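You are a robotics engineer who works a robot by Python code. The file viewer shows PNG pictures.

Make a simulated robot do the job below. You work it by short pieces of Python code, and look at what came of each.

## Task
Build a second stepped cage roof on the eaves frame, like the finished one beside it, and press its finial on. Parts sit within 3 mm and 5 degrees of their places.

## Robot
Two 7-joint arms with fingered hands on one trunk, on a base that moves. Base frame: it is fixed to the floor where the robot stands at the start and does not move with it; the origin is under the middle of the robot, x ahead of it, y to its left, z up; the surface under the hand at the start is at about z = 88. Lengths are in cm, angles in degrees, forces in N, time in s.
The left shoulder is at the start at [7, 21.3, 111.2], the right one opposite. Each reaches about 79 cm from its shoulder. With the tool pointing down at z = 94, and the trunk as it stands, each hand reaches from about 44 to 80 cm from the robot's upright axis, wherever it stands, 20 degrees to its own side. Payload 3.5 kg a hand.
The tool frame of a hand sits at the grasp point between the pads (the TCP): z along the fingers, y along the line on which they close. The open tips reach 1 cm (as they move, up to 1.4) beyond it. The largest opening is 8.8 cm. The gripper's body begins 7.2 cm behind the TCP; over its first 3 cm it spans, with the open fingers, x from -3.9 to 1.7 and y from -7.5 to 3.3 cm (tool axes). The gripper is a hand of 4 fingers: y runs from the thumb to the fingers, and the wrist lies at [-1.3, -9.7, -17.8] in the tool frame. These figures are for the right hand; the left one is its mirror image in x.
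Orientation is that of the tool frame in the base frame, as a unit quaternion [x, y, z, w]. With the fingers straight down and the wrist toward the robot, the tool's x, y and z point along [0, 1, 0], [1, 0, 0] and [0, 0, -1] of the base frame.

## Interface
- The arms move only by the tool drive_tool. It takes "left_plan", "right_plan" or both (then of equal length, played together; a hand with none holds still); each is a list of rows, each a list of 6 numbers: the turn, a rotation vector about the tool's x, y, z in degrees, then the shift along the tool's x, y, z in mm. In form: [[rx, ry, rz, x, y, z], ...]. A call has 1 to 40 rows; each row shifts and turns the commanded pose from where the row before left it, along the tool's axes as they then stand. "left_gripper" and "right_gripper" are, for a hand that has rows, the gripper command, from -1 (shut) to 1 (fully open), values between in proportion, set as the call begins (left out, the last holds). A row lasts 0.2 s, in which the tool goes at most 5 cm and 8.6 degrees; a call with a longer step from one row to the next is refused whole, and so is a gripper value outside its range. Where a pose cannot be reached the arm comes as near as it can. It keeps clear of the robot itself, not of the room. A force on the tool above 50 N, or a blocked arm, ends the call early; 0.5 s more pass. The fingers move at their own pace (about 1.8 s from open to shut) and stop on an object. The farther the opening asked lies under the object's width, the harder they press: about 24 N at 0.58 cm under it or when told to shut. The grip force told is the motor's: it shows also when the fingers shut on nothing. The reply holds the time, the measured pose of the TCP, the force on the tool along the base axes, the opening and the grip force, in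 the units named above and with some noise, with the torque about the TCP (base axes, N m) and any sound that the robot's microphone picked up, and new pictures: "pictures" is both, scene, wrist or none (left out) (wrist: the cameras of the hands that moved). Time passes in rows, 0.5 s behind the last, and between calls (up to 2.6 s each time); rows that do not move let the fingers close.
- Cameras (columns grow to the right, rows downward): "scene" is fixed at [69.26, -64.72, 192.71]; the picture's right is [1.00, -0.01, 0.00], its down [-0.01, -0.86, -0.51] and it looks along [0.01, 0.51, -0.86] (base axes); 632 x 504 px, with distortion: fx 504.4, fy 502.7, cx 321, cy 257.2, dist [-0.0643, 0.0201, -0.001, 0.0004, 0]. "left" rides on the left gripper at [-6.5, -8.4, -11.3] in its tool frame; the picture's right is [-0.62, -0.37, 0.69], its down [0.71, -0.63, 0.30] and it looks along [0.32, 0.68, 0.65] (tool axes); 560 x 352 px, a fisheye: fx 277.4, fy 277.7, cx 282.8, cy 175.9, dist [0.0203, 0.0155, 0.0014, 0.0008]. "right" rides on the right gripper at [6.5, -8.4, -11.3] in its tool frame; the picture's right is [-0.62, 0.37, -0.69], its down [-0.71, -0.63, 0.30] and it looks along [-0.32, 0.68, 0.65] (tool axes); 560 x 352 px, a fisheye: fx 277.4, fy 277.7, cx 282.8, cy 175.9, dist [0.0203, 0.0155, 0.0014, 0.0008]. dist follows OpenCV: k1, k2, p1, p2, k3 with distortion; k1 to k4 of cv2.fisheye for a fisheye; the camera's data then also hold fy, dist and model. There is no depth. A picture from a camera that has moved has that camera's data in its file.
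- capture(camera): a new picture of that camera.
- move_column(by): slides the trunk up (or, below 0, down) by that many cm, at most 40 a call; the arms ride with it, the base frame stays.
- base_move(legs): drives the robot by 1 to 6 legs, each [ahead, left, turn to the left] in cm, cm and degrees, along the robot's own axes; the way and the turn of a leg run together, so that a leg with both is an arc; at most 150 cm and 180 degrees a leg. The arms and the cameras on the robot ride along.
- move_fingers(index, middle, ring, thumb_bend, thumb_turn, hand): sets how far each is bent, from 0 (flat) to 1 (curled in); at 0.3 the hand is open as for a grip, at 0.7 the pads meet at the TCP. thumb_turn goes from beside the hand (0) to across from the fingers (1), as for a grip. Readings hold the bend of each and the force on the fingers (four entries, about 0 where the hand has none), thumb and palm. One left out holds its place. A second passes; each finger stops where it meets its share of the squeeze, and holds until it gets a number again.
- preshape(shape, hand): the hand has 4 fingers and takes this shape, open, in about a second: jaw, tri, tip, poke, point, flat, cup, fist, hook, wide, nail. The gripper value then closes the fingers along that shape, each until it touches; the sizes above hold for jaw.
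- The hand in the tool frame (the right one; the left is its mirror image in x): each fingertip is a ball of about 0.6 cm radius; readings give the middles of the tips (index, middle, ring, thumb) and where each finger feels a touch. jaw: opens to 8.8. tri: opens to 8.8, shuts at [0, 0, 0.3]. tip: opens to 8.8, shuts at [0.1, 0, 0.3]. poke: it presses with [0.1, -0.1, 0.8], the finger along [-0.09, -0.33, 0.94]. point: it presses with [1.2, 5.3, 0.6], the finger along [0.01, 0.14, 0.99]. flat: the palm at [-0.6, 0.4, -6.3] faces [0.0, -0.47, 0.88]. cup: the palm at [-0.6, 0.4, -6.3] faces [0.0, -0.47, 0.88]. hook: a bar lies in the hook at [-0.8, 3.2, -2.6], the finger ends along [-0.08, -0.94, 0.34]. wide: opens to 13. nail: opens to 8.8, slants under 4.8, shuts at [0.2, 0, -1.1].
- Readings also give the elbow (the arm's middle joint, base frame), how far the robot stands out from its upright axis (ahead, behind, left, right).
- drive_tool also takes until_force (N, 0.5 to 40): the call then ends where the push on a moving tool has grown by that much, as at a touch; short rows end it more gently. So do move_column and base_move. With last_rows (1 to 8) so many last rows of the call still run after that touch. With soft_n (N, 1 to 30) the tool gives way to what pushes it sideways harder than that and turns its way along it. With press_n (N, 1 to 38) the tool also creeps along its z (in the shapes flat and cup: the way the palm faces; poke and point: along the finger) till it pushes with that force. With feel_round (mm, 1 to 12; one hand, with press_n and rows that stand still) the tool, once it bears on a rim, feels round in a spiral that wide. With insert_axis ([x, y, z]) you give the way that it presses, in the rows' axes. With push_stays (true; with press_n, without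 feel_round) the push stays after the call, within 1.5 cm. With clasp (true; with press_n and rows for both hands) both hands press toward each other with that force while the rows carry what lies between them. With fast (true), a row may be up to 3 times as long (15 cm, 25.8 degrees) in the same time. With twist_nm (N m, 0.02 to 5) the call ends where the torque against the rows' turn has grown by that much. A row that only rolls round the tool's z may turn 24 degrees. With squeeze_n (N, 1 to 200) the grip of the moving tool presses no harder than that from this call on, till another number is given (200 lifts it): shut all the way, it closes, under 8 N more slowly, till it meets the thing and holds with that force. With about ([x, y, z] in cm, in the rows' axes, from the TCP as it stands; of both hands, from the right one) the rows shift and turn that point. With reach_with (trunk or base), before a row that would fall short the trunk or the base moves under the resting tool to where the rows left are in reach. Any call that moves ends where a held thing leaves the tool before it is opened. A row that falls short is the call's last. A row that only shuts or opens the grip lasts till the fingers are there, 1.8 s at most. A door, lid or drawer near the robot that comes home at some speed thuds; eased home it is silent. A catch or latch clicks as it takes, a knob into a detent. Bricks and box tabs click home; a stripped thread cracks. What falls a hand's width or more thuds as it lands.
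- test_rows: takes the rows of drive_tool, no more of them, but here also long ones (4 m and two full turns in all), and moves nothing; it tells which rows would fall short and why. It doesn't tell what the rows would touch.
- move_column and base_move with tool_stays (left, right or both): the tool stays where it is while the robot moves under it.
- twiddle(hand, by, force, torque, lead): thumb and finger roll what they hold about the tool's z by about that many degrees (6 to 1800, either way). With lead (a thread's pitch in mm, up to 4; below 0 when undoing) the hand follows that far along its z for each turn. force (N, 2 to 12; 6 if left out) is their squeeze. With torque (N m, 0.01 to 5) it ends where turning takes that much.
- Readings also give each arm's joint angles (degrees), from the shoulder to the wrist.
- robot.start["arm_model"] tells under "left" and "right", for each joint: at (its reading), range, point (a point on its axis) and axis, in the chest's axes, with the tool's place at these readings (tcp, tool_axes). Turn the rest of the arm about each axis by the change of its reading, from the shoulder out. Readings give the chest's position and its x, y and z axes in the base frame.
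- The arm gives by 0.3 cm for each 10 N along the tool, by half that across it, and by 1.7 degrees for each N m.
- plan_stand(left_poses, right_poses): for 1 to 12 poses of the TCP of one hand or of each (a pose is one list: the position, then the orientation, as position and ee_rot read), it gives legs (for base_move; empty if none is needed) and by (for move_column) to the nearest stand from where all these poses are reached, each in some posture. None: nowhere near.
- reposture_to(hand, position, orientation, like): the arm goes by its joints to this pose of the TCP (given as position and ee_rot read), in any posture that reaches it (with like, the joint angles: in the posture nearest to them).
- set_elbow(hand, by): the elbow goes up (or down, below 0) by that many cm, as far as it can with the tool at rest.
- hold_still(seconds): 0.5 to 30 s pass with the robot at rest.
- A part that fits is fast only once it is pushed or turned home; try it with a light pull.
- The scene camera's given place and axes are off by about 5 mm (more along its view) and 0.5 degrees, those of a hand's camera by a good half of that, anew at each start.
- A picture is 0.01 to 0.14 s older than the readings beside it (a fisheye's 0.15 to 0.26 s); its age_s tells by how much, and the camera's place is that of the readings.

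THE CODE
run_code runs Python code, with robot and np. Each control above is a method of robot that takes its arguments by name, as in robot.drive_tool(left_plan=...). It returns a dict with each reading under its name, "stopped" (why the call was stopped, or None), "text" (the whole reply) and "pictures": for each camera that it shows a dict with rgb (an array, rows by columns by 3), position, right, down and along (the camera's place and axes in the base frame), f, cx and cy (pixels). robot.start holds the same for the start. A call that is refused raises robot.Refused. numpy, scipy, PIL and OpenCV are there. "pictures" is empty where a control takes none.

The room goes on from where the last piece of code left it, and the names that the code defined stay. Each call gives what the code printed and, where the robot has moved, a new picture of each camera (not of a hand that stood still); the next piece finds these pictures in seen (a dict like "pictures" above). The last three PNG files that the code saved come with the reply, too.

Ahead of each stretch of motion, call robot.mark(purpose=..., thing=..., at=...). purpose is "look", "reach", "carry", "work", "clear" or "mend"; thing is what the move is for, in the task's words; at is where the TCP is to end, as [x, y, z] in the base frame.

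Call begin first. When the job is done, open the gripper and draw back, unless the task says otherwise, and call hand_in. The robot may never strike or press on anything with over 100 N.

Request:
begin()

```text
The code runs in /workdir/runs/start0.
clock: 0.0
left_position: [52.2, 21.97, 121.56]
left_ee_rot: [0.707, 0.708, 0.0, 0.0]
left_wrist_force: [0.4, -0.2, -0.6]
left_ft_torque: [0.03, -0.01, -0.02]
left_finger_gap: 8.76
left_grasp_force: 0.0
left_shape: jaw
left_bend: [0.3, 0.3, 0.3, 0.3, 0.97]
left_finger forces: [0.0, 0.0, 0.0, 0.0, 0.0, 0.1]
left_fingertips: [[-0.48, 4.98, 0.15], [0.93, 5.01, 0.29], [2.3, 5.05, 0.02], [0.01, -4.94, 0.1]]
left_joint angles: [163.4, 24.0, 39.9, 84.8, 59.5, -35.5, -34.2]
left_elbow: [16.57, 31.34, 137.19]
right_position: [49.74, -30.4, 119.32]
right_ee_rot: [0.707, 0.707, -0.001, -0.001]
right_wrist_force: [0.5, -0.3, -0.8]
right_ft_torque: [0.03, 0.02, -0.01]
right_finger_gap: 8.76
right_grasp_force: 0.2
right_shape: jaw
right_bend: [0.3, 0.3, 0.3, 0.3, 0.97]
right_finger forces: [0.0, 0.0, 0.1, 0.0, 0.0, 0.1]
right_fingertips: [[0.47, 4.83, 0.2], [-0.9, 5.02, 0.28], [-2.27, 5.06, -0.04], [0.03, -4.99, 0.08]]
right_joint angles: [164.3, -12.3, -46.5, 93.1, -53.9, -34.5, 12.2]
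right_elbow: [16.9, -17.21, 138.59]
trunk travel left (down, up): [-67.5, 16.5]
robot x, y, heading: [-0.4, 0.14, 0.0]
stands out: [58.7, 26.5, 39.3, 37.0]
chest position: [0.36, 0.06, 111.18]
chest axes: [[1.0, 0.0, -0.0026], [0.0, 1.0, -0.0002], [0.0026, 0.0002, 1.0]]
at 0 s; pictures: scene, right, left
```

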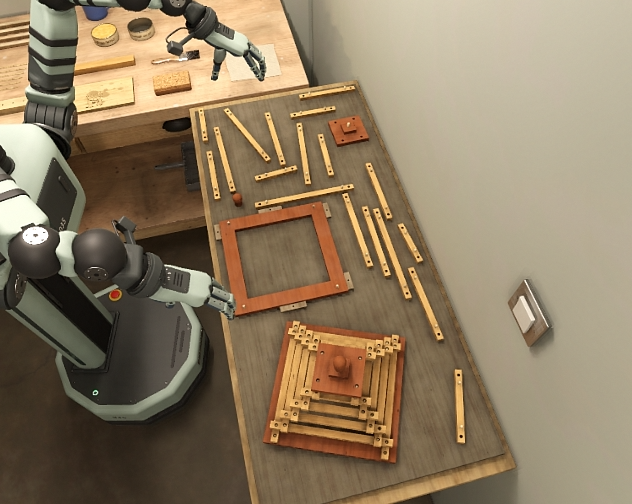

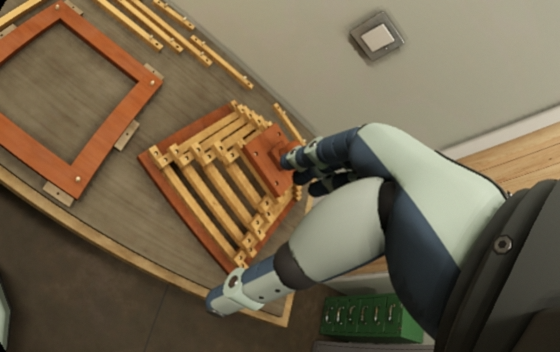

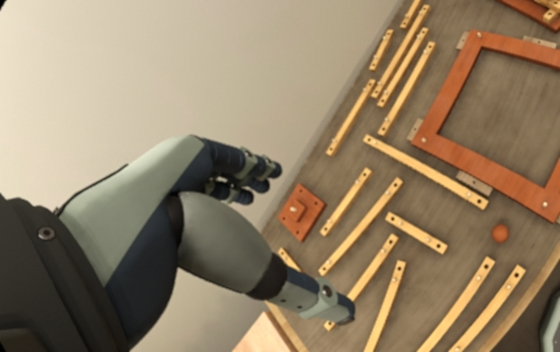

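```python
import cv2, os, json
from PIL import Image
print(robot.start.keys())
P=robot.start['pictures']
for k,v in P.items():
    print(k,{a:(b if a!='rgb' else b.shape) for a,b in v.items()})
print(robot.start['arm_model'])
def crop(img,x0,y0,x1,y1,s,name):
    c=img[y0:y1,x0:x1]
    c=cv2.resize(c,None,fx=s,fy=s,interpolation=cv2.INTER_CUBIC)
    Image.fromarray(c).save(name)
    return c
sc=P['scene']['rgb']
crop(sc,250,300,430,480,6,'a.png')
crop(sc,180,70,390,240,6,'b.png')
crop(sc,200,170,480,360,5,'c.png')
print(os.getcwd(), os.listdir('.'))
```

```text
dict_keys(['stopped', 'text', 'clock', 'left_position', 'left_ee_rot', 'left_wrist_force', 'left_ft_torque', 'left_finger_gap', 'left_grasp_force', 'left_shape', 'left_bend', 'left_finger forces', 'left_fingertips', 'left_joint angles', 'left_elbow', 'right_position', 'right_ee_rot', 'right_wrist_force', 'right_ft_torque', 'right_finger_gap', 'right_grasp_force', 'right_shape', 'right_bend', 'right_finger forces', 'right_fingertips', 'right_joint angles', 'right_elbow', 'trunk travel left (down, up)', 'robot x, y, heading', 'stands out', 'chest position', 'chest axes', 'pictures', 'arm_model'])
scene {'position': array([ 69.26, -64.72, 192.71]), 'right': array([ 0.9999, -0.0103,  0.    ]), 'down': array([-0.0089, -0.8602, -0.5099]), 'along': array([ 0.0053,  0.5099, -0.8602]), 'f': 504.4, 'cx': 321.0, 'cy': 257.2, 'fy': 502.7, 'dist': array([-0.0643,  0.0201, -0.001 ,  0.0004,  0.    ]), 'model': 'radial', 'age_s': 0.113, 'rgb': (504, 632, 3)}
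right {'position': array([ 41.36, -23.73, 130.66]), 'right': array([ 0.3697, -0.62  ,  0.6921]), 'down': array([-0.6309, -0.7142, -0.3029]), 'along': array([ 0.6821, -0.3247, -0.6552]), 'f': 277.4, 'cx': 282.8, 'cy': 175.9, 'fy': 277.7, 'dist': array([0.0203, 0.0155, 0.0014, 0.0008]), 'model': 'fisheye', 'age_s': 0.232, 'rgb': (352, 560, 3)}
left {'position': array([ 44.02,  15.38, 132.93]), 'right': array([-0.3697, -0.6193, -0.6927]), 'down': array([-0.6309,  0.7146, -0.3022]), 'along': array([ 0.6822,  0.3253, -0.6549]), 'f': 277.4, 'cx': 282.8, 'cy': 175.9, 'fy': 277.7, 'dist': array([0.0203, 0.0155, 0.0014, 0.0008]), 'model': 'fisheye', 'age_s': 0.157, 'rgb': (352, 560, 3)}
{'left': {'at': [163.42, 24.01, 39.9, 84.83, 59.52, -35.48, -34.24], 'range': [[-66.0, 170.0], [-23.0, 147.0], [-147.0, 147.0], [2.0, 144.0], [-84.0, 84.0], [-115.0, 115.0], [-172.0, 172.0]], 'point': [[6.71, 14.52, 0.04], [6.71, 21.27, 0.04], [9.0, 24.87, 7.79], [16.68, 31.58, 25.99], [35.6, 20.78, 30.98], [41.93, 23.14, 28.4], [45.26, 23.15, 24.02]], 'axis': [[0.0, -1.0, -0.0002], [-0.9591, -0.0001, 0.283], [-0.2585, -0.4068, -0.8762], [0.5269, 0.7009, -0.4808], [0.1845, 0.4579, 0.8697], [0.4478, -0.8268, 0.3403], [-0.6053, -0.0003, 0.796]], 'slides': [False, False, False, False, False, False, False], 'tcp': [51.7, 21.89, 10.66], 'tool_axes': [[0.0, 1.0, 0.0003], [1.0, 0.0, 0.0044], [0.0044, 0.0003, -1.0]]}, 'right': {'at': [164.34, -12.28, -46.47, 93.07, -53.87, -34.52, 12.18], 'range': [[-66.0, 170.0], [-23.0, 147.0], [-147.0, 147.0], [2.0, 144.0], [-84.0, 84.0], [-115.0, 115.0], [-172.0, 172.0]], 'point': [[6.71, -14.56, 0.03], [6.71, -21.31, 0.03], [9.03, -19.43, 8.37], [16.47, -17.09, 27.71], [32.62, -32.51, 28.51], [39.41, -31.65, 26.19], [42.73, -31.65, 21.81]], 'axis': [[0.0, -1.0, -0.0002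], [0.9636, 0.0, -0.2675], [0.2613, 0.2124, 0.9416], [0.6594, 0.6731, -0.3349], [-0.2987, -0.1742, -0.9383], [0.1684, -0.9774, 0.1278], [0.6046, 0.0, -0.7965]], 'slides': [False, False, False, False, False, False, False], 'tcp': [49.16, -30.39, 8.44], 'tool_axes': [[-0.0003, 1.0, -0.0002], [1.0, 0.0003, 0.0035], [0.0035, -0.0002, -1.0]]}}
/workdir/runs/start0 ['now.json', '.link', '.new', 'a.png', '.mark', 'c.png', '.shown', 'printed.txt', 'pics', 'b.png']
at 0 s; pictures: a.png, b.png, c.png
```

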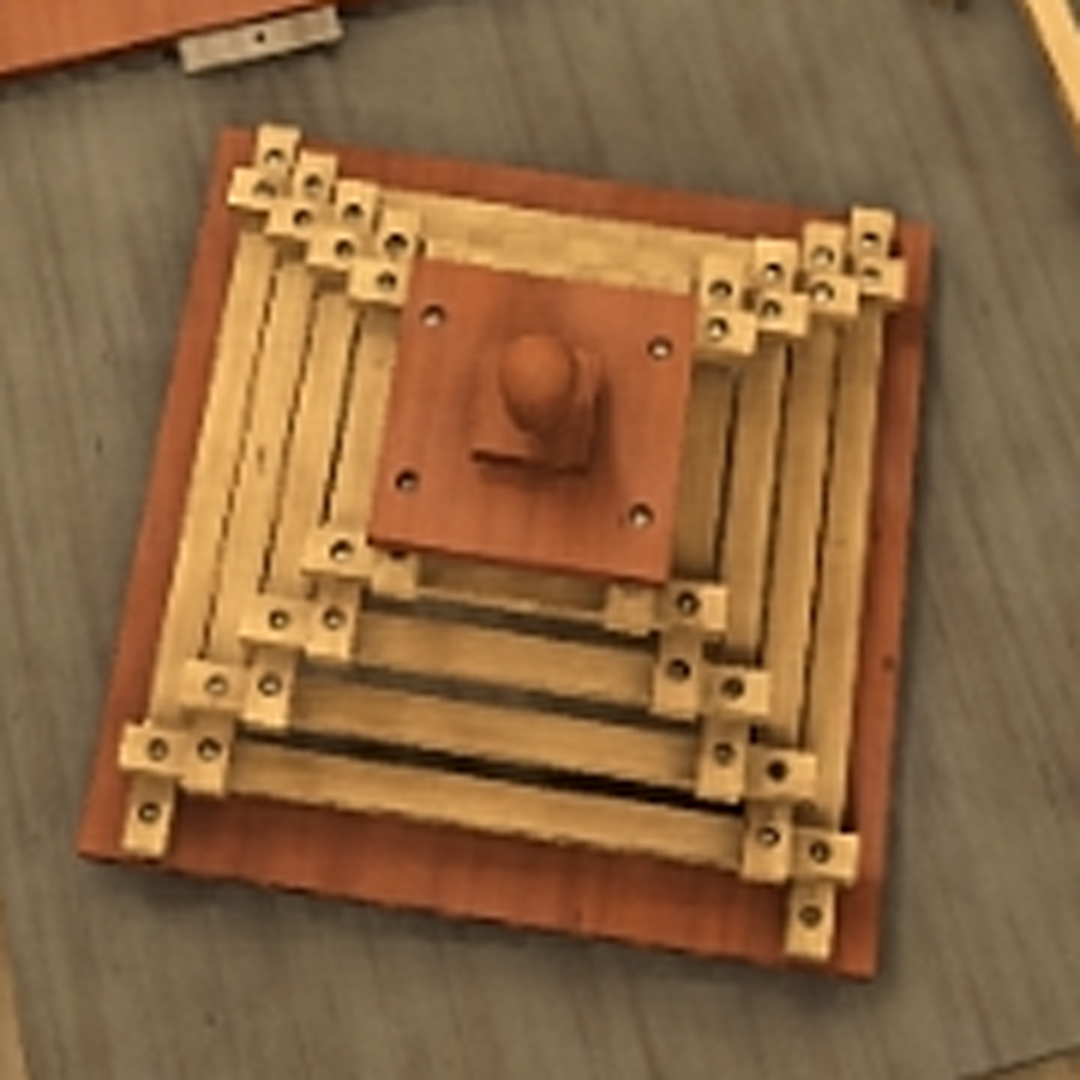

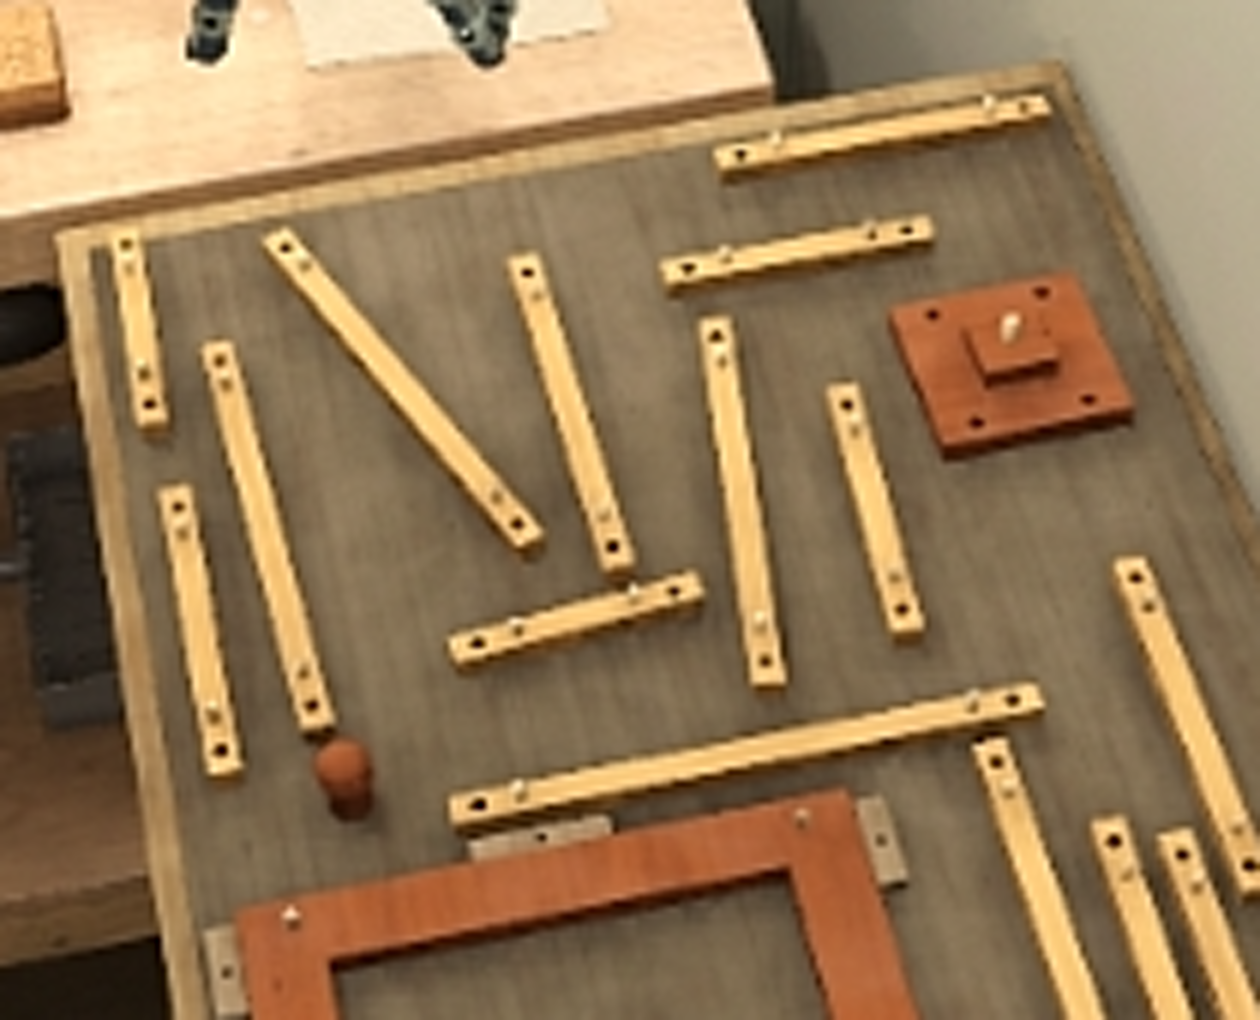

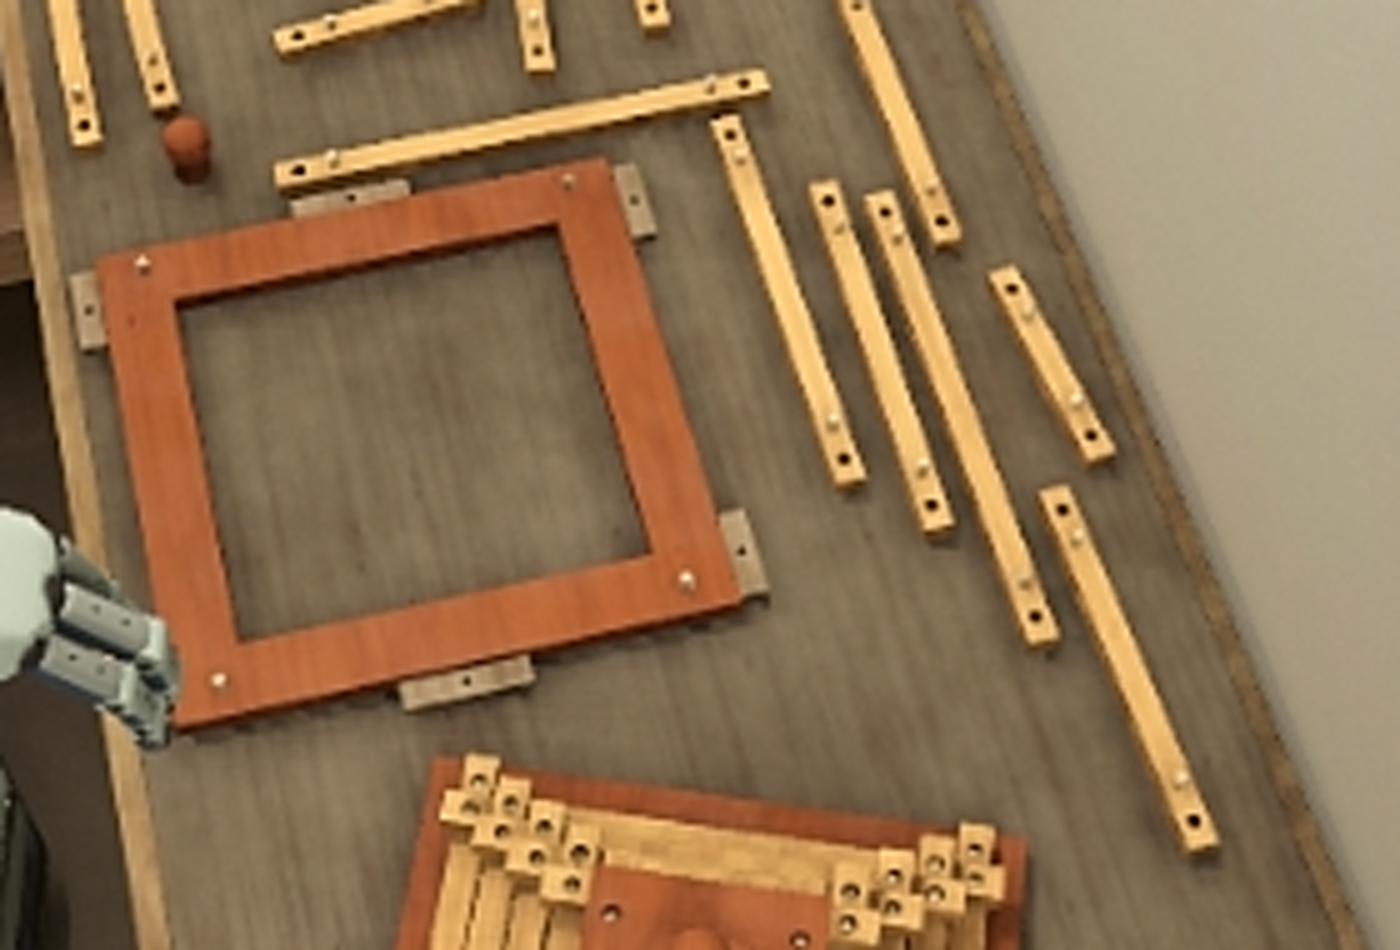

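```python
from scipy.spatial.transform import Rotation as Rot
def cap(cam,n=1):
    ims=[];p=None
    for i in range(n):
        r=robot.capture(camera=cam)
        p=r['pictures'][cam]; ims.append(p['rgb'].astype(np.float32))
    p=dict(p); p['rgb']=np.clip(np.mean(ims,0),0,255).astype(np.uint8); p['f32']=np.mean(ims,0)
    return p,r,ims
s0,r,ims=cap('scene',8)
print(r['text']); print(np.std(ims,0).mean())
print(list(r.keys()))
```

```text
taken
0.70376325
['stopped', 'text', 'taken', 'pictures']
at 0 s; pictures: none, as the robot has not moved
```

```python
def cam_R(p): return np.stack([p['right'],p['down'],p['along']],1).astype(float)  # cam->base
def orth(R):
    u,s,vt=np.linalg.svd(R); return u@vt
def project(p,X):
    X=np.atleast_2d(np.asarray(X,float))
    c=(X-p['position'])@cam_R(p)
    d=p['dist']
    if p['model']=='fisheye':
        r=np.hypot(c[:,0],c[:,1])+1e-12; th=np.arctan2(r,c[:,2])
        td=th*(1+d[0]*th**2+d[1]*th**4+d[2]*th**6+d[3]*th**8)
        x=c[:,0]/r*td; y=c[:,1]/r*td
    else:
        a=c[:,0]/c[:,2]; b=c[:,1]/c[:,2]; r2=a*a+b*b
        k=1+d[0]*r2+d[1]*r2**2+d[4]*r2**3
        x=a*k+2*d[2]*a*b+d[3]*(r2+2*a*a); y=b*k+d[2]*(r2+2*b*b)+2*d[3]*a*b
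    return np.stack([p['f']*x+p['cx'],p['fy']*y+p['cy']],1)
def ray(p,uv):
    uv=np.atleast_2d(np.asarray(uv,float))
    x=(uv[:,0]-p['cx'])/p['f']; y=(uv[:,1]-p['cy'])/p['fy']; d=p['dist']
    if p['model']=='fisheye':
        td=np.hypot(x,y)+1e-12; th=td.copy()
        for i in range(20):
            f=th*(1+d[0]*th**2+d[1]*th**4+d[2]*th**6+d[3]*th**8)-td
            th-=f/(1+3*d[0]*th**2+5*d[1]*th**4+7*d[2]*th**6+9*d[3]*th**8)
        c=np.stack([x/td*np.sin(th),y/td*np.sin(th),np.cos(th)],1)
    else:
        a=x.copy();b=y.copy()
        for i in range(30):
            r2=a*a+b*b;k=1+d[0]*r2+d[1]*r2**2+d[4]*r2**3
            a,b=(x-(2*d[2]*a*b+d[3]*(r2+2*a*a)))/k,(y-(d[2]*(r2+2*b*b)+2*d[3]*a*b))/k
        c=np.stack([a,b,np.ones_like(a)],1); c/=np.linalg.norm(c,axis=1)[:,None]
    return c@cam_R(p).T
def hit(p,uv,z):
    d=ray(p,uv); t=(z-p['position'][2])/d[:,2]
    return p['position']+d*t[:,None]
def topdown(p,x0,x1,y0,y1,z,s):
    # picture: right = +x, up = +y
    xs=np.arange(x0,x1,1/s); ys=np.arange(y1,y0,-1/s)
    XX,YY=np.meshgrid(xs,ys)
    uv=project(p,np.stack([XX.ravel(),YY.ravel(),np.full(XX.size,z)],1)).astype(np.float32)
    im=cv2.remap(p['rgb'],uv[:,0].reshape(XX.shape),uv[:,1].reshape(XX.shape),cv2.INTER_CUBIC)
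    return im
def grid(im,x0,x1,y0,y1,s,step=10):
    im=im.copy()
    for x in np.arange(np.ceil(x0/step)*step,x1,step):
        u=int((x-x0)*s); cv2.line(im,(u,0),(u,12),(0,255,255),1); cv2.putText(im,'%g'%x,(u+2,24),0,0.5,(0,255,255),1)
        for y in np.arange(np.ceil(y0/step)*step,y1,step):
            v=int((y1-y)*s); cv2.drawMarker(im,(u,v),(0,255,255),cv2.MARKER_CROSS,7,1)
    for y in np.arange(np.ceil(y0/step)*step,y1,step):
        v=int((y1-y)*s); cv2.putText(im,'%g'%y,(2,v),0,0.5,(0,255,255),1)
    return im
def save(im,n): Image.fromarray(np.ascontiguousarray(im)).save(n)
im=topdown(s0,25,115,-60,65,89,11)
save(grid(im,25,115,-60,65,11),'a.png')
l0,_,_=cap('left',6); r0,_,_=cap('right',6)
save(grid(topdown(l0,25,115,-60,65,89,11),25,115,-60,65,11),'b.png')
save(grid(topdown(r0,25,115,-60,65,89,11),25,115,-60,65,11),'c.png')
```

```text
at 0 s; pictures: a.png, b.png, c.png
```

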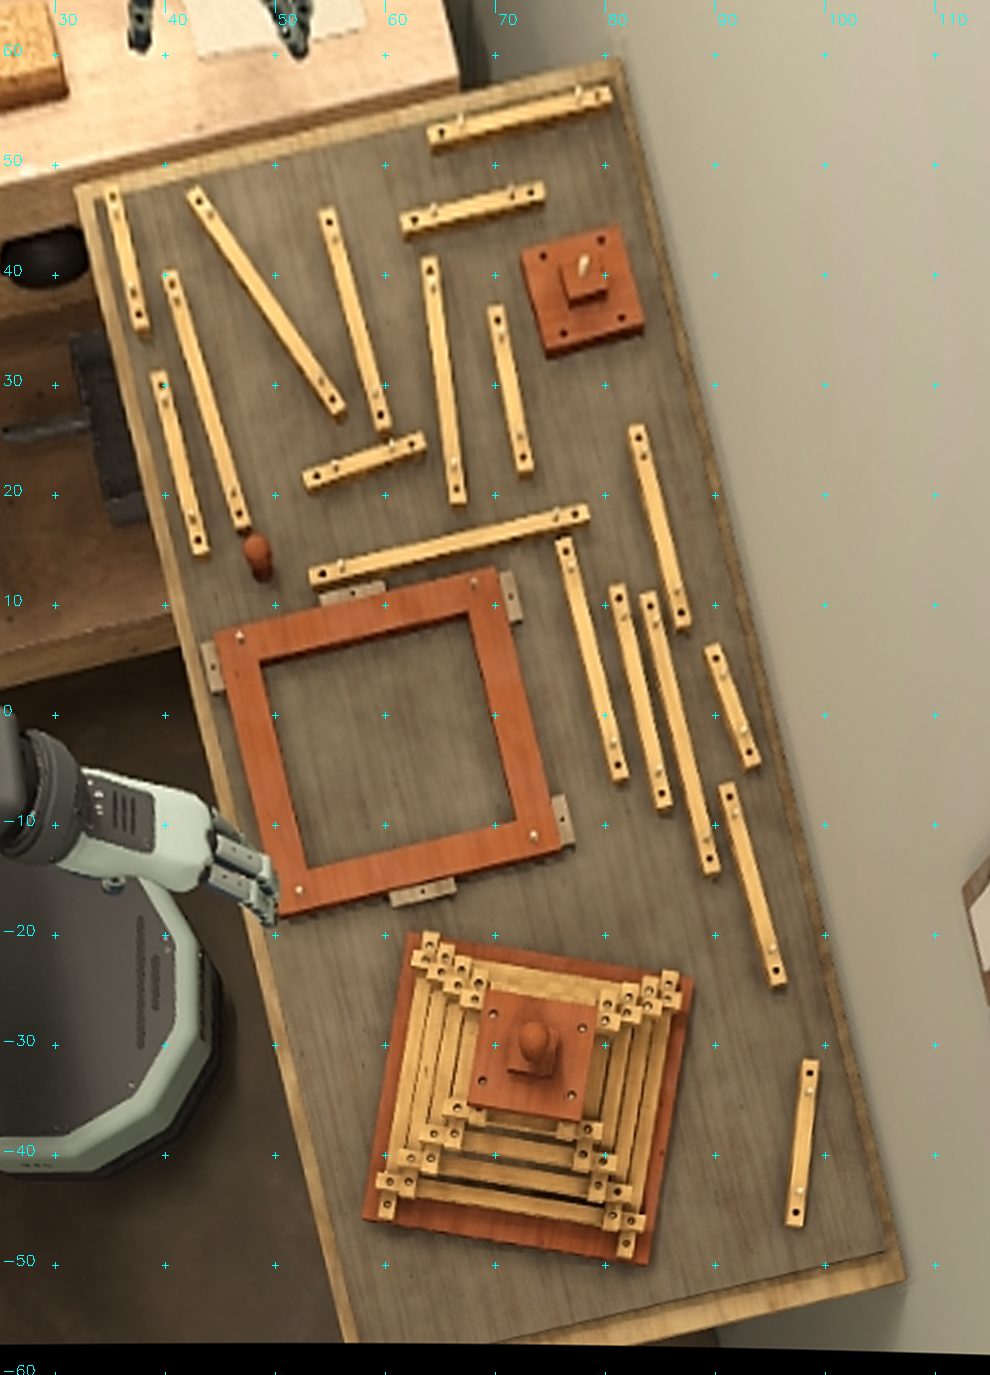

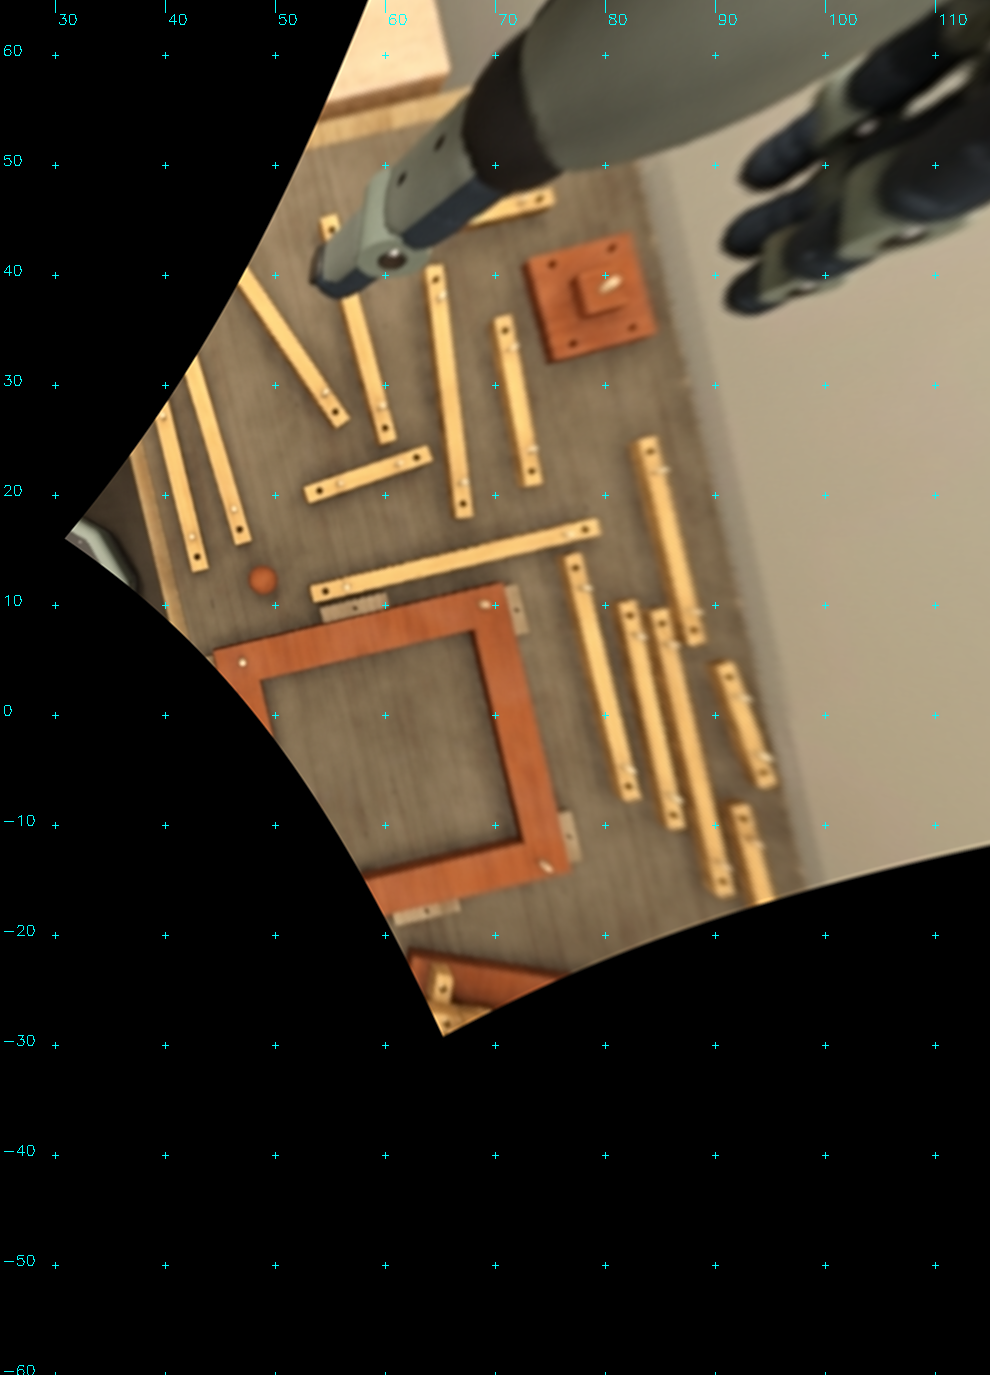

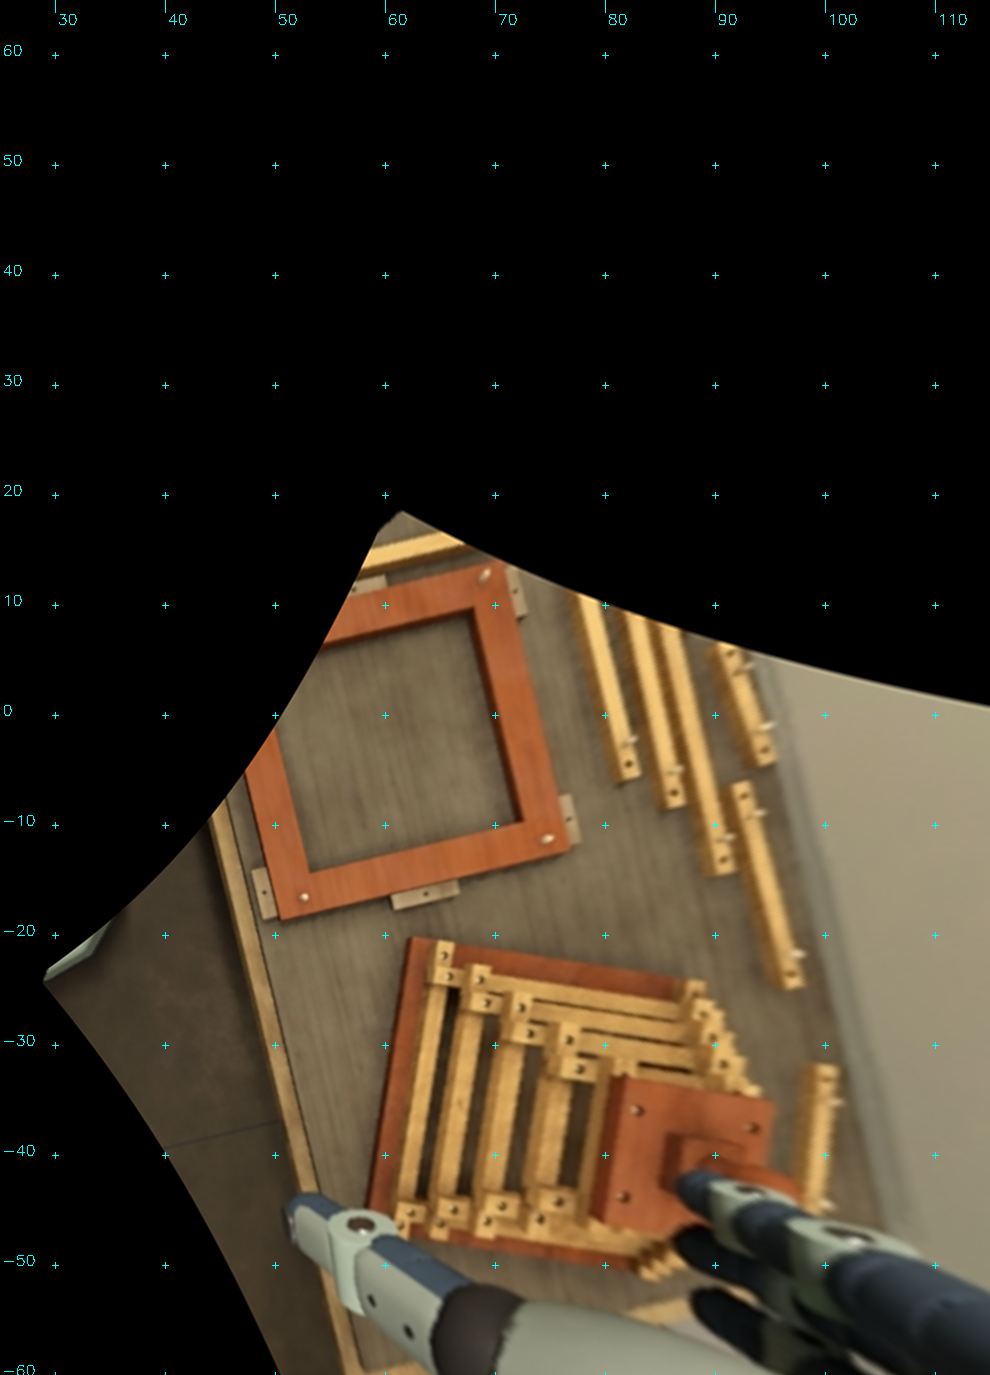

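```python
def td2xy(u,v,x0=25,y1=65,s=11): return np.array([x0+u/s,y1-v/s])
def gray(p):
    f=p.get('f32',p['rgb'].astype(np.float32)); return f[...,0]*0.5+f[...,1]*0.5
from scipy.optimize import least_squares
def dark_blob(p,uv,r=3,sign=1):
    g=gray(p)*sign
    u0,v0=int(round(uv[0])),int(round(uv[1]))
    sub=cv2.GaussianBlur(g,(0,0),0.6)-cv2.GaussianBlur(g,(0,0),1.6)
    w=sub[v0-1:v0+2,u0-1:u0+2]
    j,i=np.unravel_index(np.argmin(w),w.shape); u0+=i-1; v0+=j-1
    up=cv2.resize(sub[v0-3:v0+4,u0-3:u0+4],None,fx=21,fy=21,interpolation=cv2.INTER_CUBIC)
    m=up[42:105,42:105]; j,i=np.unravel_index(np.argmin(m),m.shape)
    return np.array([u0+(i+42-73)/21,v0+(j+42-73)/21])
# holes as seen in the scene top-down picture
H={1:[(113,197),(139,315)],2:[(162,385),(198,541)],3:[(172,283),(240,514)],4:[(198,201),(334,399)],5:[(329,222),(381,415)],
6:[(316,476),(411,444)],7:[(430,271),(457,489)],8:[(497,320),(523,457)],9:[(414,220),(530,192)],10:[(441,133),(597,96)],
11:[(321,573),(575,514)],12:[(639,437),(681,612)],13:[(566,551),(618,765)],14:[(619,598),(661,793)],15:[(650,606),(709,858)],
16:[(716,659),(749,751)],17:[(729,797),(775,970)],18:[(809,1073),(796,1212)]}
HL={2:[None,(197,557)],3:[None,(239,529)],4:[None,(335,412)],5:[(332,230),(385,428)],6:[(319,491),(417,457)],7:[(435,279),(463,504)],8:[(505,330),(531,471)],9:[None,(539,199)],
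11:[(325,591),(585,529)],12:[(650,451),(693,630)],13:[(575,568),(628,786)],14:[(630,615),(673,815)],15:[(661,623),(722,881)],16:[(729,677),(764,772)],17:[(743,819),None]}
HR={13:[None,(629,764)],14:[None,(674,792)],15:[None,(723,859)],16:[None,(765,749)],17:[(743,796),(792,973)]}
obs={}
for name,p,D in (('s',s0,H),('l',l0,HL),('r',r0,HR)):
    for k,v in D.items():
        for e,t in enumerate(v):
            if t is None: continue
            uv=project(p,[*td2xy(*t),89])[0]
            obs[(name,k,e)]=dark_blob(p,uv)
def tri(ps,uvs):
    A=np.zeros((3,3));b=np.zeros(3)
    for p,uv in zip(ps,uvs):
        d=ray(p,uv)[0]; M=np.eye(3)-np.outer(d,d); A+=M; b+=M@p['position']
    X=np.linalg.solve(A,b)
    return X,[np.round(project(p,X)[0]-uv,2) for p,uv in zip(ps,uvs)]
C={'s':s0,'l':l0,'r':r0}
for k in H:
    for e in (0,1):
        n=[c for c in 'slr' if (c,k,e) in obs]
        if len(n)>1:
            X,res=tri([C[c] for c in n],[obs[(c,k,e)] for c in n]); print(k,e,n,np.round(X,2),res)
for k in H:
    a=hit(s0,obs[('s',k,0)],90)[0]; b=hit(s0,obs[('s',k,1)],90)[0]
    print(k,np.round((a+b)/2,1),round(np.linalg.norm(a-b),2),round(np.degrees(np.arctan2(*(b-a)[[1,0]])),1))
```

```text
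2 1 ['s', 'l'] [43.19 14.5  90.77] [array([-1.02,  0.19]), array([-1.62, -1.13])]
3 1 ['s', 'l'] [46.87 16.95 90.66] [array([-0.87,  0.27]), array([-1.47, -0.87])]
4 1 ['s', 'l'] [55.25 27.33 90.39] [array([-0.51,  0.41]), array([-1.12, -0.39])]
5 0 ['s', 'l'] [54.97 43.6  90.02] [array([-0.22,  0.35]), array([-0.71, -0.13])]
5 1 ['s', 'l'] [59.59 25.89 90.45] [array([-0.43,  0.41]), array([-0.99, -0.27])]
6 0 ['s', 'l'] [53.84 20.34 90.54] [array([-0.61,  0.36]), array([-1.19, -0.49])]
6 1 ['s', 'l'] [62.36 23.29 90.42] [array([-0.42,  0.41]), array([-0.97, -0.24])]
7 0 ['s', 'l'] [64.08 39.04 90.23] [array([-0.14,  0.3 ]), array([-0.55, -0.05])]
7 1 ['s', 'l'] [66.41 19.2  90.51] [array([-0.37,  0.38]), array([-0.86, -0.18])]
8 0 ['s', 'l'] [70.17 34.49 90.33] [array([-0.16,  0.33]), array([-0.58, -0.03])]
8 1 ['s', 'l'] [72.4  22.05 90.54] [array([-0.29,  0.4 ]), array([-0.75, -0.09])]
9 1 ['s', 'l'] [73.18 46.1  90.25] [array([0.  , 0.16]), array([-0.24,  0.04])]
11 0 ['s', 'l'] [54.38 11.52 90.65] [array([-0.75,  0.36]), array([-1.36, -0.56])]
11 1 ['s', 'l'] [77.05 16.92 90.59] [array([-0.28,  0.39]), array([-0.69, -0.07])]
12 0 ['s', 'l'] [82.78 23.76 90.54] [array([-0.16,  0.33]), array([-0.51, -0.01])]
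12 1 ['s', 'l'] [86.54  8.09 90.62] [array([-0.22,  0.3 ]), array([-0.49, -0.03])]
13 0 ['s', 'l'] [76.23 13.56 90.57] [array([-0.31,  0.38]), array([-0.71, -0.09])]
13 1 ['s', 'l', 'r'] [80.73 -5.41 90.63] [array([-1.  , -0.14]), array([-0.81,  0.71]), array([1.39, 0.48])]
14 0 ['s', 'l'] [80.98  9.38 90.6 ] [array([-0.31,  0.38]), array([-0.67, -0.07])]
14 1 ['s', 'l', 'r'] [84.66 -7.92 90.64] [array([-0.93, -0.17]), array([-0.79,  0.66]), array([1.26, 0.55])]
15 0 ['s', 'l'] [83.78  8.67 90.61] [array([-0.25,  0.33]), array([-0.55, -0.05])]
15 1 ['s', 'l', 'r'] [ 88.98 -13.76  90.6 ] [array([-0.75, -0.2 ]), array([-0.62,  0.59]), array([1.05, 0.5 ])]
16 0 ['s', 'l'] [89.65  3.99 90.64] [array([-0.29,  0.38]), array([-0.58, -0.04])]
16 1 ['s', 'l', 'r'] [92.54 -4.23 90.65] [array([-0.74, -0.34]), array([-0.66,  0.52]), array([1.01, 0.72])]
17 0 ['s', 'l', 'r'] [90.76 -8.24 90.65] [array([-0.83, -0.25]), array([-0.69,  0.65]), array([1.17, 0.61])]
17 1 ['s', 'r'] [ 95.26 -23.57  90.19] [array([ 0.05, -0.28]), array([0.08, 0.24])]
1 [36.7 40.8 90. ] 10.87 -77.6
2 [41.6 22.1 90. ] 14.33 -76.4
3 [43.9 27.9 90. ] 21.48 -73.6
4 [49.3 36.7 90. ] 21.49 -56.0
5 [57.4 35.1 90. ] 17.94 -75.0
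6 [58.2 22.4 90. ] 9.01 18.6
7 [65.3 29.6 90. ] 19.78 -83.1
8 [71.4 28.8 90. ] 12.5 -79.5
9 [68.  45.2 90. ] 10.78 13.1
10 [71.9 54.  90. ] 14.2 16.7
11 [65.8 14.8 90. ] 23.34 13.4
12 [84.8 16.5 90. ] 16.18 -76.4
13 [78.7  4.5 90. ] 19.76 -76.3
14 [83.1  1.2 90. ] 17.97 -77.7
15 [86.6 -2.1 90. ] 23.34 -76.8
16 [91.4  0.3 90. ] 8.99 -70.5
17 [ 93.2 -15.7  90. ] 16.17 -74.9
18 [ 97.7 -39.1  90. ] 12.56 -96.0
at 0 s; pictures: none, as the robot has not moved
```

```python
def view(p,X,half,s=None,N=900,up=(0,0,1)):
    # undistorted virtual pinhole view from camera p centred on X, half = half-width in cm at X
    X=np.array(X,float); d=X-p['position']; D=np.linalg.norm(d); d/=D
    r=np.cross(d,up); r/=np.linalg.norm(r); dn=np.cross(d,r)
    t=np.linspace(-half,half,N); U,V=np.meshgrid(t,t)
    W=X+U.reshape(-1,1)*r+V.reshape(-1,1)*dn
    uv=project(p,W).astype(np.float32)
    return cv2.remap(p['rgb'],uv[:,0].reshape(N,N),uv[:,1].reshape(N,N),cv2.INTER_CUBIC)
save(view(r0,[72,-36,94],19,N=1100),'a.png')
save(view(l0,[76,34,91],12,N=1000),'b.png')
save(view(l0,[54,14,91],12,N=1000,up=(1,0,0)),'c.png')
```

```text
at 0 s; pictures: a.png, b.png, c.png
```

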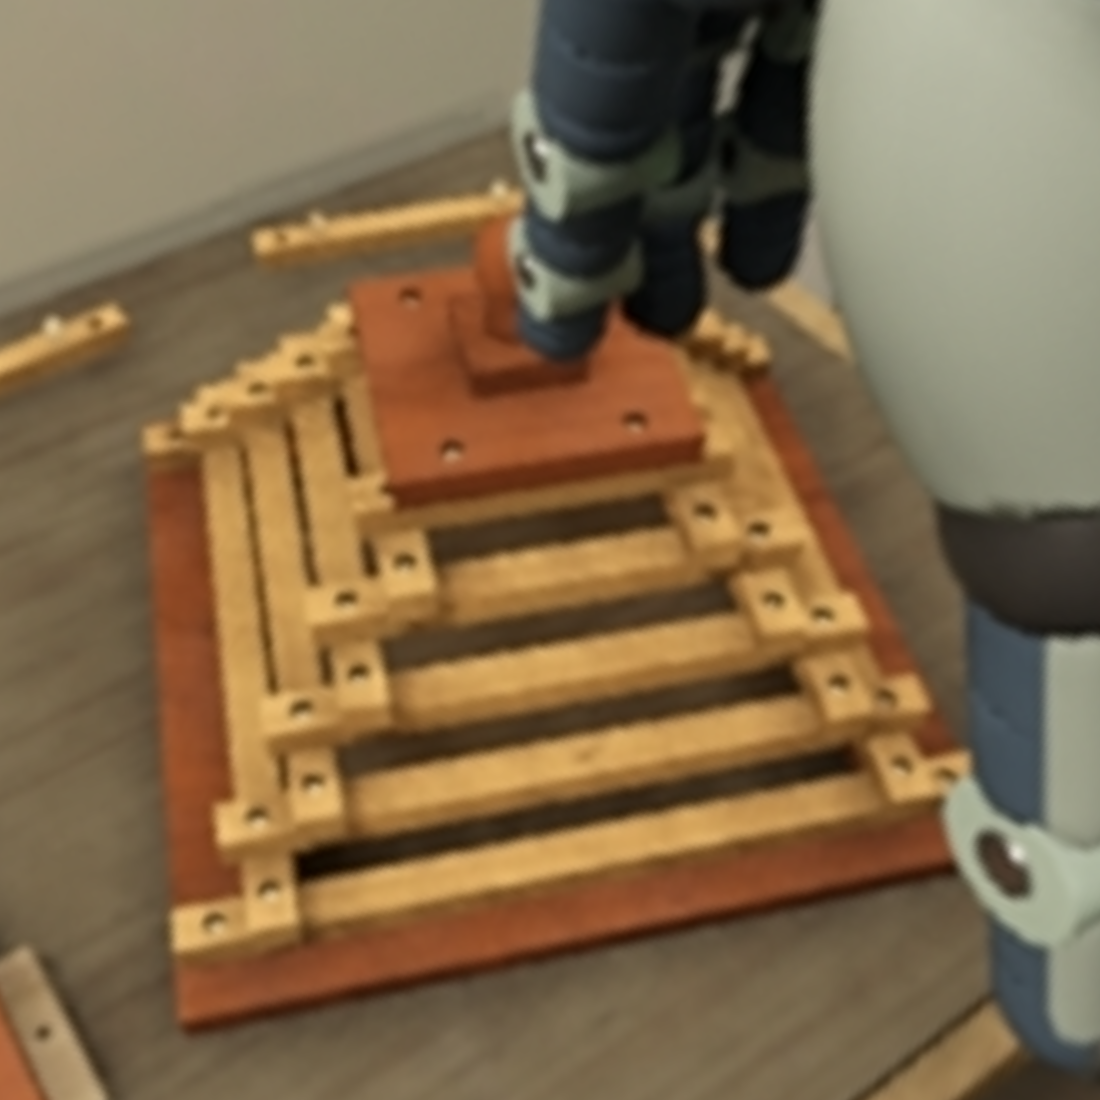

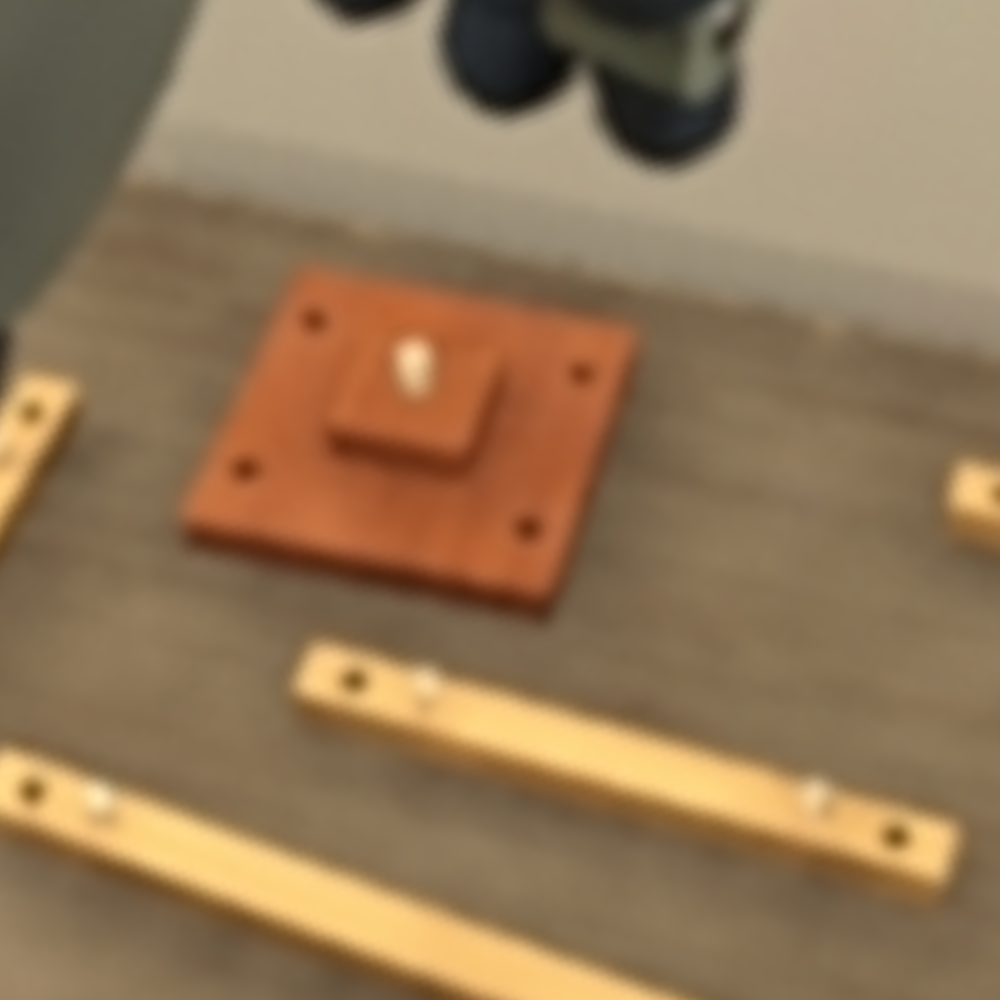

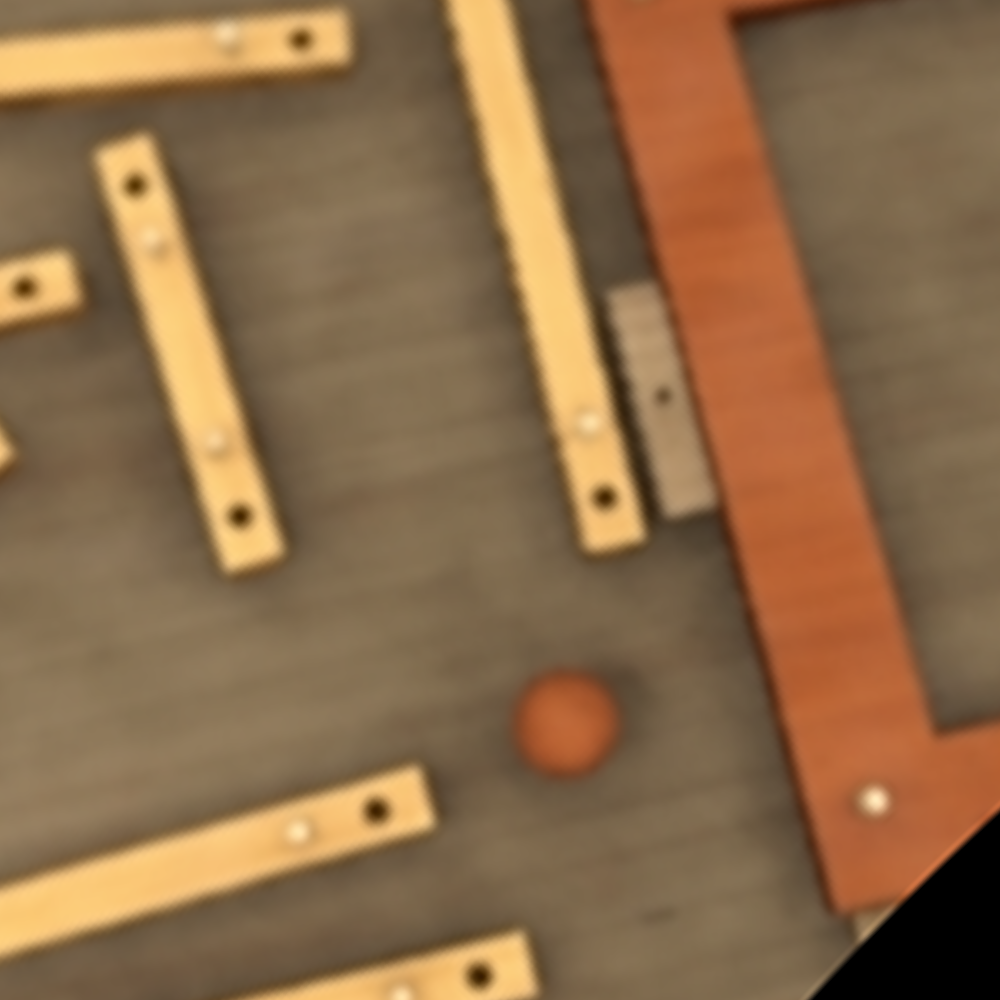

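```python
AM=robot.start['arm_model']
def skew(a): return np.array([[0,-a[2],a[1]],[a[2],0,-a[0]],[-a[1],a[0],0]])
class Arm:
    def __init__(s,m):
        s.q0=np.radians(m['at']); s.rng=np.radians(m['range']); s.P=np.array(m['point']); s.A=np.array(m['axis']); s.A/=np.linalg.norm(s.A,axis=1)[:,None]
        s.t=np.array(m['tcp']); s.R=orth(np.array(m['tool_axes']).T); s.K=[skew(a) for a in s.A]; s.K2=[k@k for k in s.K]
    def fk(s,q):
        R=np.eye(3);t=np.zeros(3);pts=np.zeros((7,3));ax=np.zeros((7,3))
        for i in range(7):
            pts[i]=R@s.P[i]+t; ax[i]=R@s.A[i]
            a=q[i]-s.q0[i]; Ri=np.eye(3)+np.sin(a)*s.K[i]+(1-np.cos(a))*s.K2[i]
            t=R@(s.P[i]-Ri@s.P[i])+t; R=R@Ri
        return R@s.t+t,R@s.R,pts,ax
    def ik(s,p,Rt,q,it=60,margin=0.03):
        q=q.copy(); lo=s.rng[:,0]+margin; hi=s.rng[:,1]-margin
        for k in range(it):
            t,R,pts,ax=s.fk(q)
            e=np.r_[p-t,20*Rot.from_matrix(Rt@R.T).as_rotvec()]
            if np.linalg.norm(e)<0.03: break
            J=np.r_[np.cross(ax,t-pts).T,20*ax.T]
            free=np.ones(7,bool)
            for _ in range(3):
                Jf=J*free; dq=Jf.T@np.linalg.solve(Jf@Jf.T+1.0*np.eye(6),e)
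                bad=((q<=lo+1e-6)&(dq<0))|((q>=hi-1e-6)&(dq>0))
                if not bad.any(): break
                free&=~bad
            m=np.abs(dq).max()
            if m>0.3: dq*=0.3/m
            q=np.clip(q+dq,lo,hi)
        return q,np.linalg.norm(e),pts
ARM={h:Arm(AM[h]) for h in ('left','right')}
def Rdown(yaw):  # yaw = heading of tool y in base frame (0 = wrist toward robot)
    c,s=np.cos(np.radians(yaw)),np.sin(np.radians(yaw))
    return np.array([[-s,c,0],[c,s,0],[0,0,-1.]])
print(Rdown(0))
for h in ARM:
    t,R,pts,ax=ARM[h].fk(ARM[h].q0); print(h,t,np.round(R,2))
import time
t0=time.time()
A=ARM['left']
for dz in (0,10):
  for yaw in (0,-45,-77,45,90):
    print('dz',dz,'yaw',yaw)
    for y in (60,45,30,15,0,-15):
        row=''
        for x in range(25,90,3):
            q,e,pts=A.ik(np.array([x,y,91-111.2-dz]),Rdown(yaw),A.q0)
            row+='#' if e<0.1 else '.'
        print('%4d'%y,row)
print(time.time()-t0, list(range(25,90,3)))
```

```text
[[-0.  1.  0.]
 [ 1.  0.  0.]
 [ 0.  0. -1.]]
left [51.7  21.89 10.66] [[-0.  1.  0.]
 [ 1. -0.  0.]
 [ 0.  0. -1.]]
right [ 49.16 -30.39   8.44] [[-0.  1.  0.]
 [ 1.  0. -0.]
 [-0.  0. -1.]]
dz 0 yaw 0
  60 ..##########..........
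  45 ...#############......
  30 .....############.....
  15 ......###########.....
   0 ..##############......
 -15 .......###............
dz 0 yaw -45
  60 ....#####.............
  45 #############.........
  30 ..#############.......
  15 ....############......
   0 ...#############......
 -15 #############.........
dz 0 yaw -77
  60 ######................
  45 ###.#######...........
  30 #############.........
  15 ...###########........
   0 ..############........
 -15 ############..........
dz 0 yaw 45
  60 #...#########.........
  45 .....###########......
  30 .....############.....
  15 ....############......
   0 ..#########..#........
 -15 ......................
dz 0 yaw 90
  60 ############..........
  45 .#############........
  30 ...############.......
  15 .##########...........
   0 ......................
 -15 ......................
dz 10 yaw 0
  60 ############..........
  45 ###############.......
  30 ....#############.....
  15 ....#############.....
   0 ..#############.......
 -15 .......#####..........
dz 10 yaw -45
  60 ########..............
  45 #############.........
  30 .##############.......
  15 ...#############......
   0 ..#############.......
 -15 #############.........
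dz 10 yaw -77
  60 ..###.................
  45 ###########...........
  30 #############.........
  15 ..############........
   0 .#############........
 -15 ############..........
dz 10 yaw 45
  60 #############.........
  45 .##############.......
  30 ....############......
  15 ...#############......
   0 ......#####.##........
 -15 ......................
dz 10 yaw 90
  60 ############..........
  45 ##############........
  30 ..############........
  15 ###########...........
   0 ......................
 -15 ......................
10.78647232055664 [25, 28, 31, 34, 37, 40, 43, 46, 49, 52, 55, 58, 61, 64, 67, 70, 73, 76, 79, 82, 85, 88]
at 0 s; pictures: none, as the robot has not moved
```

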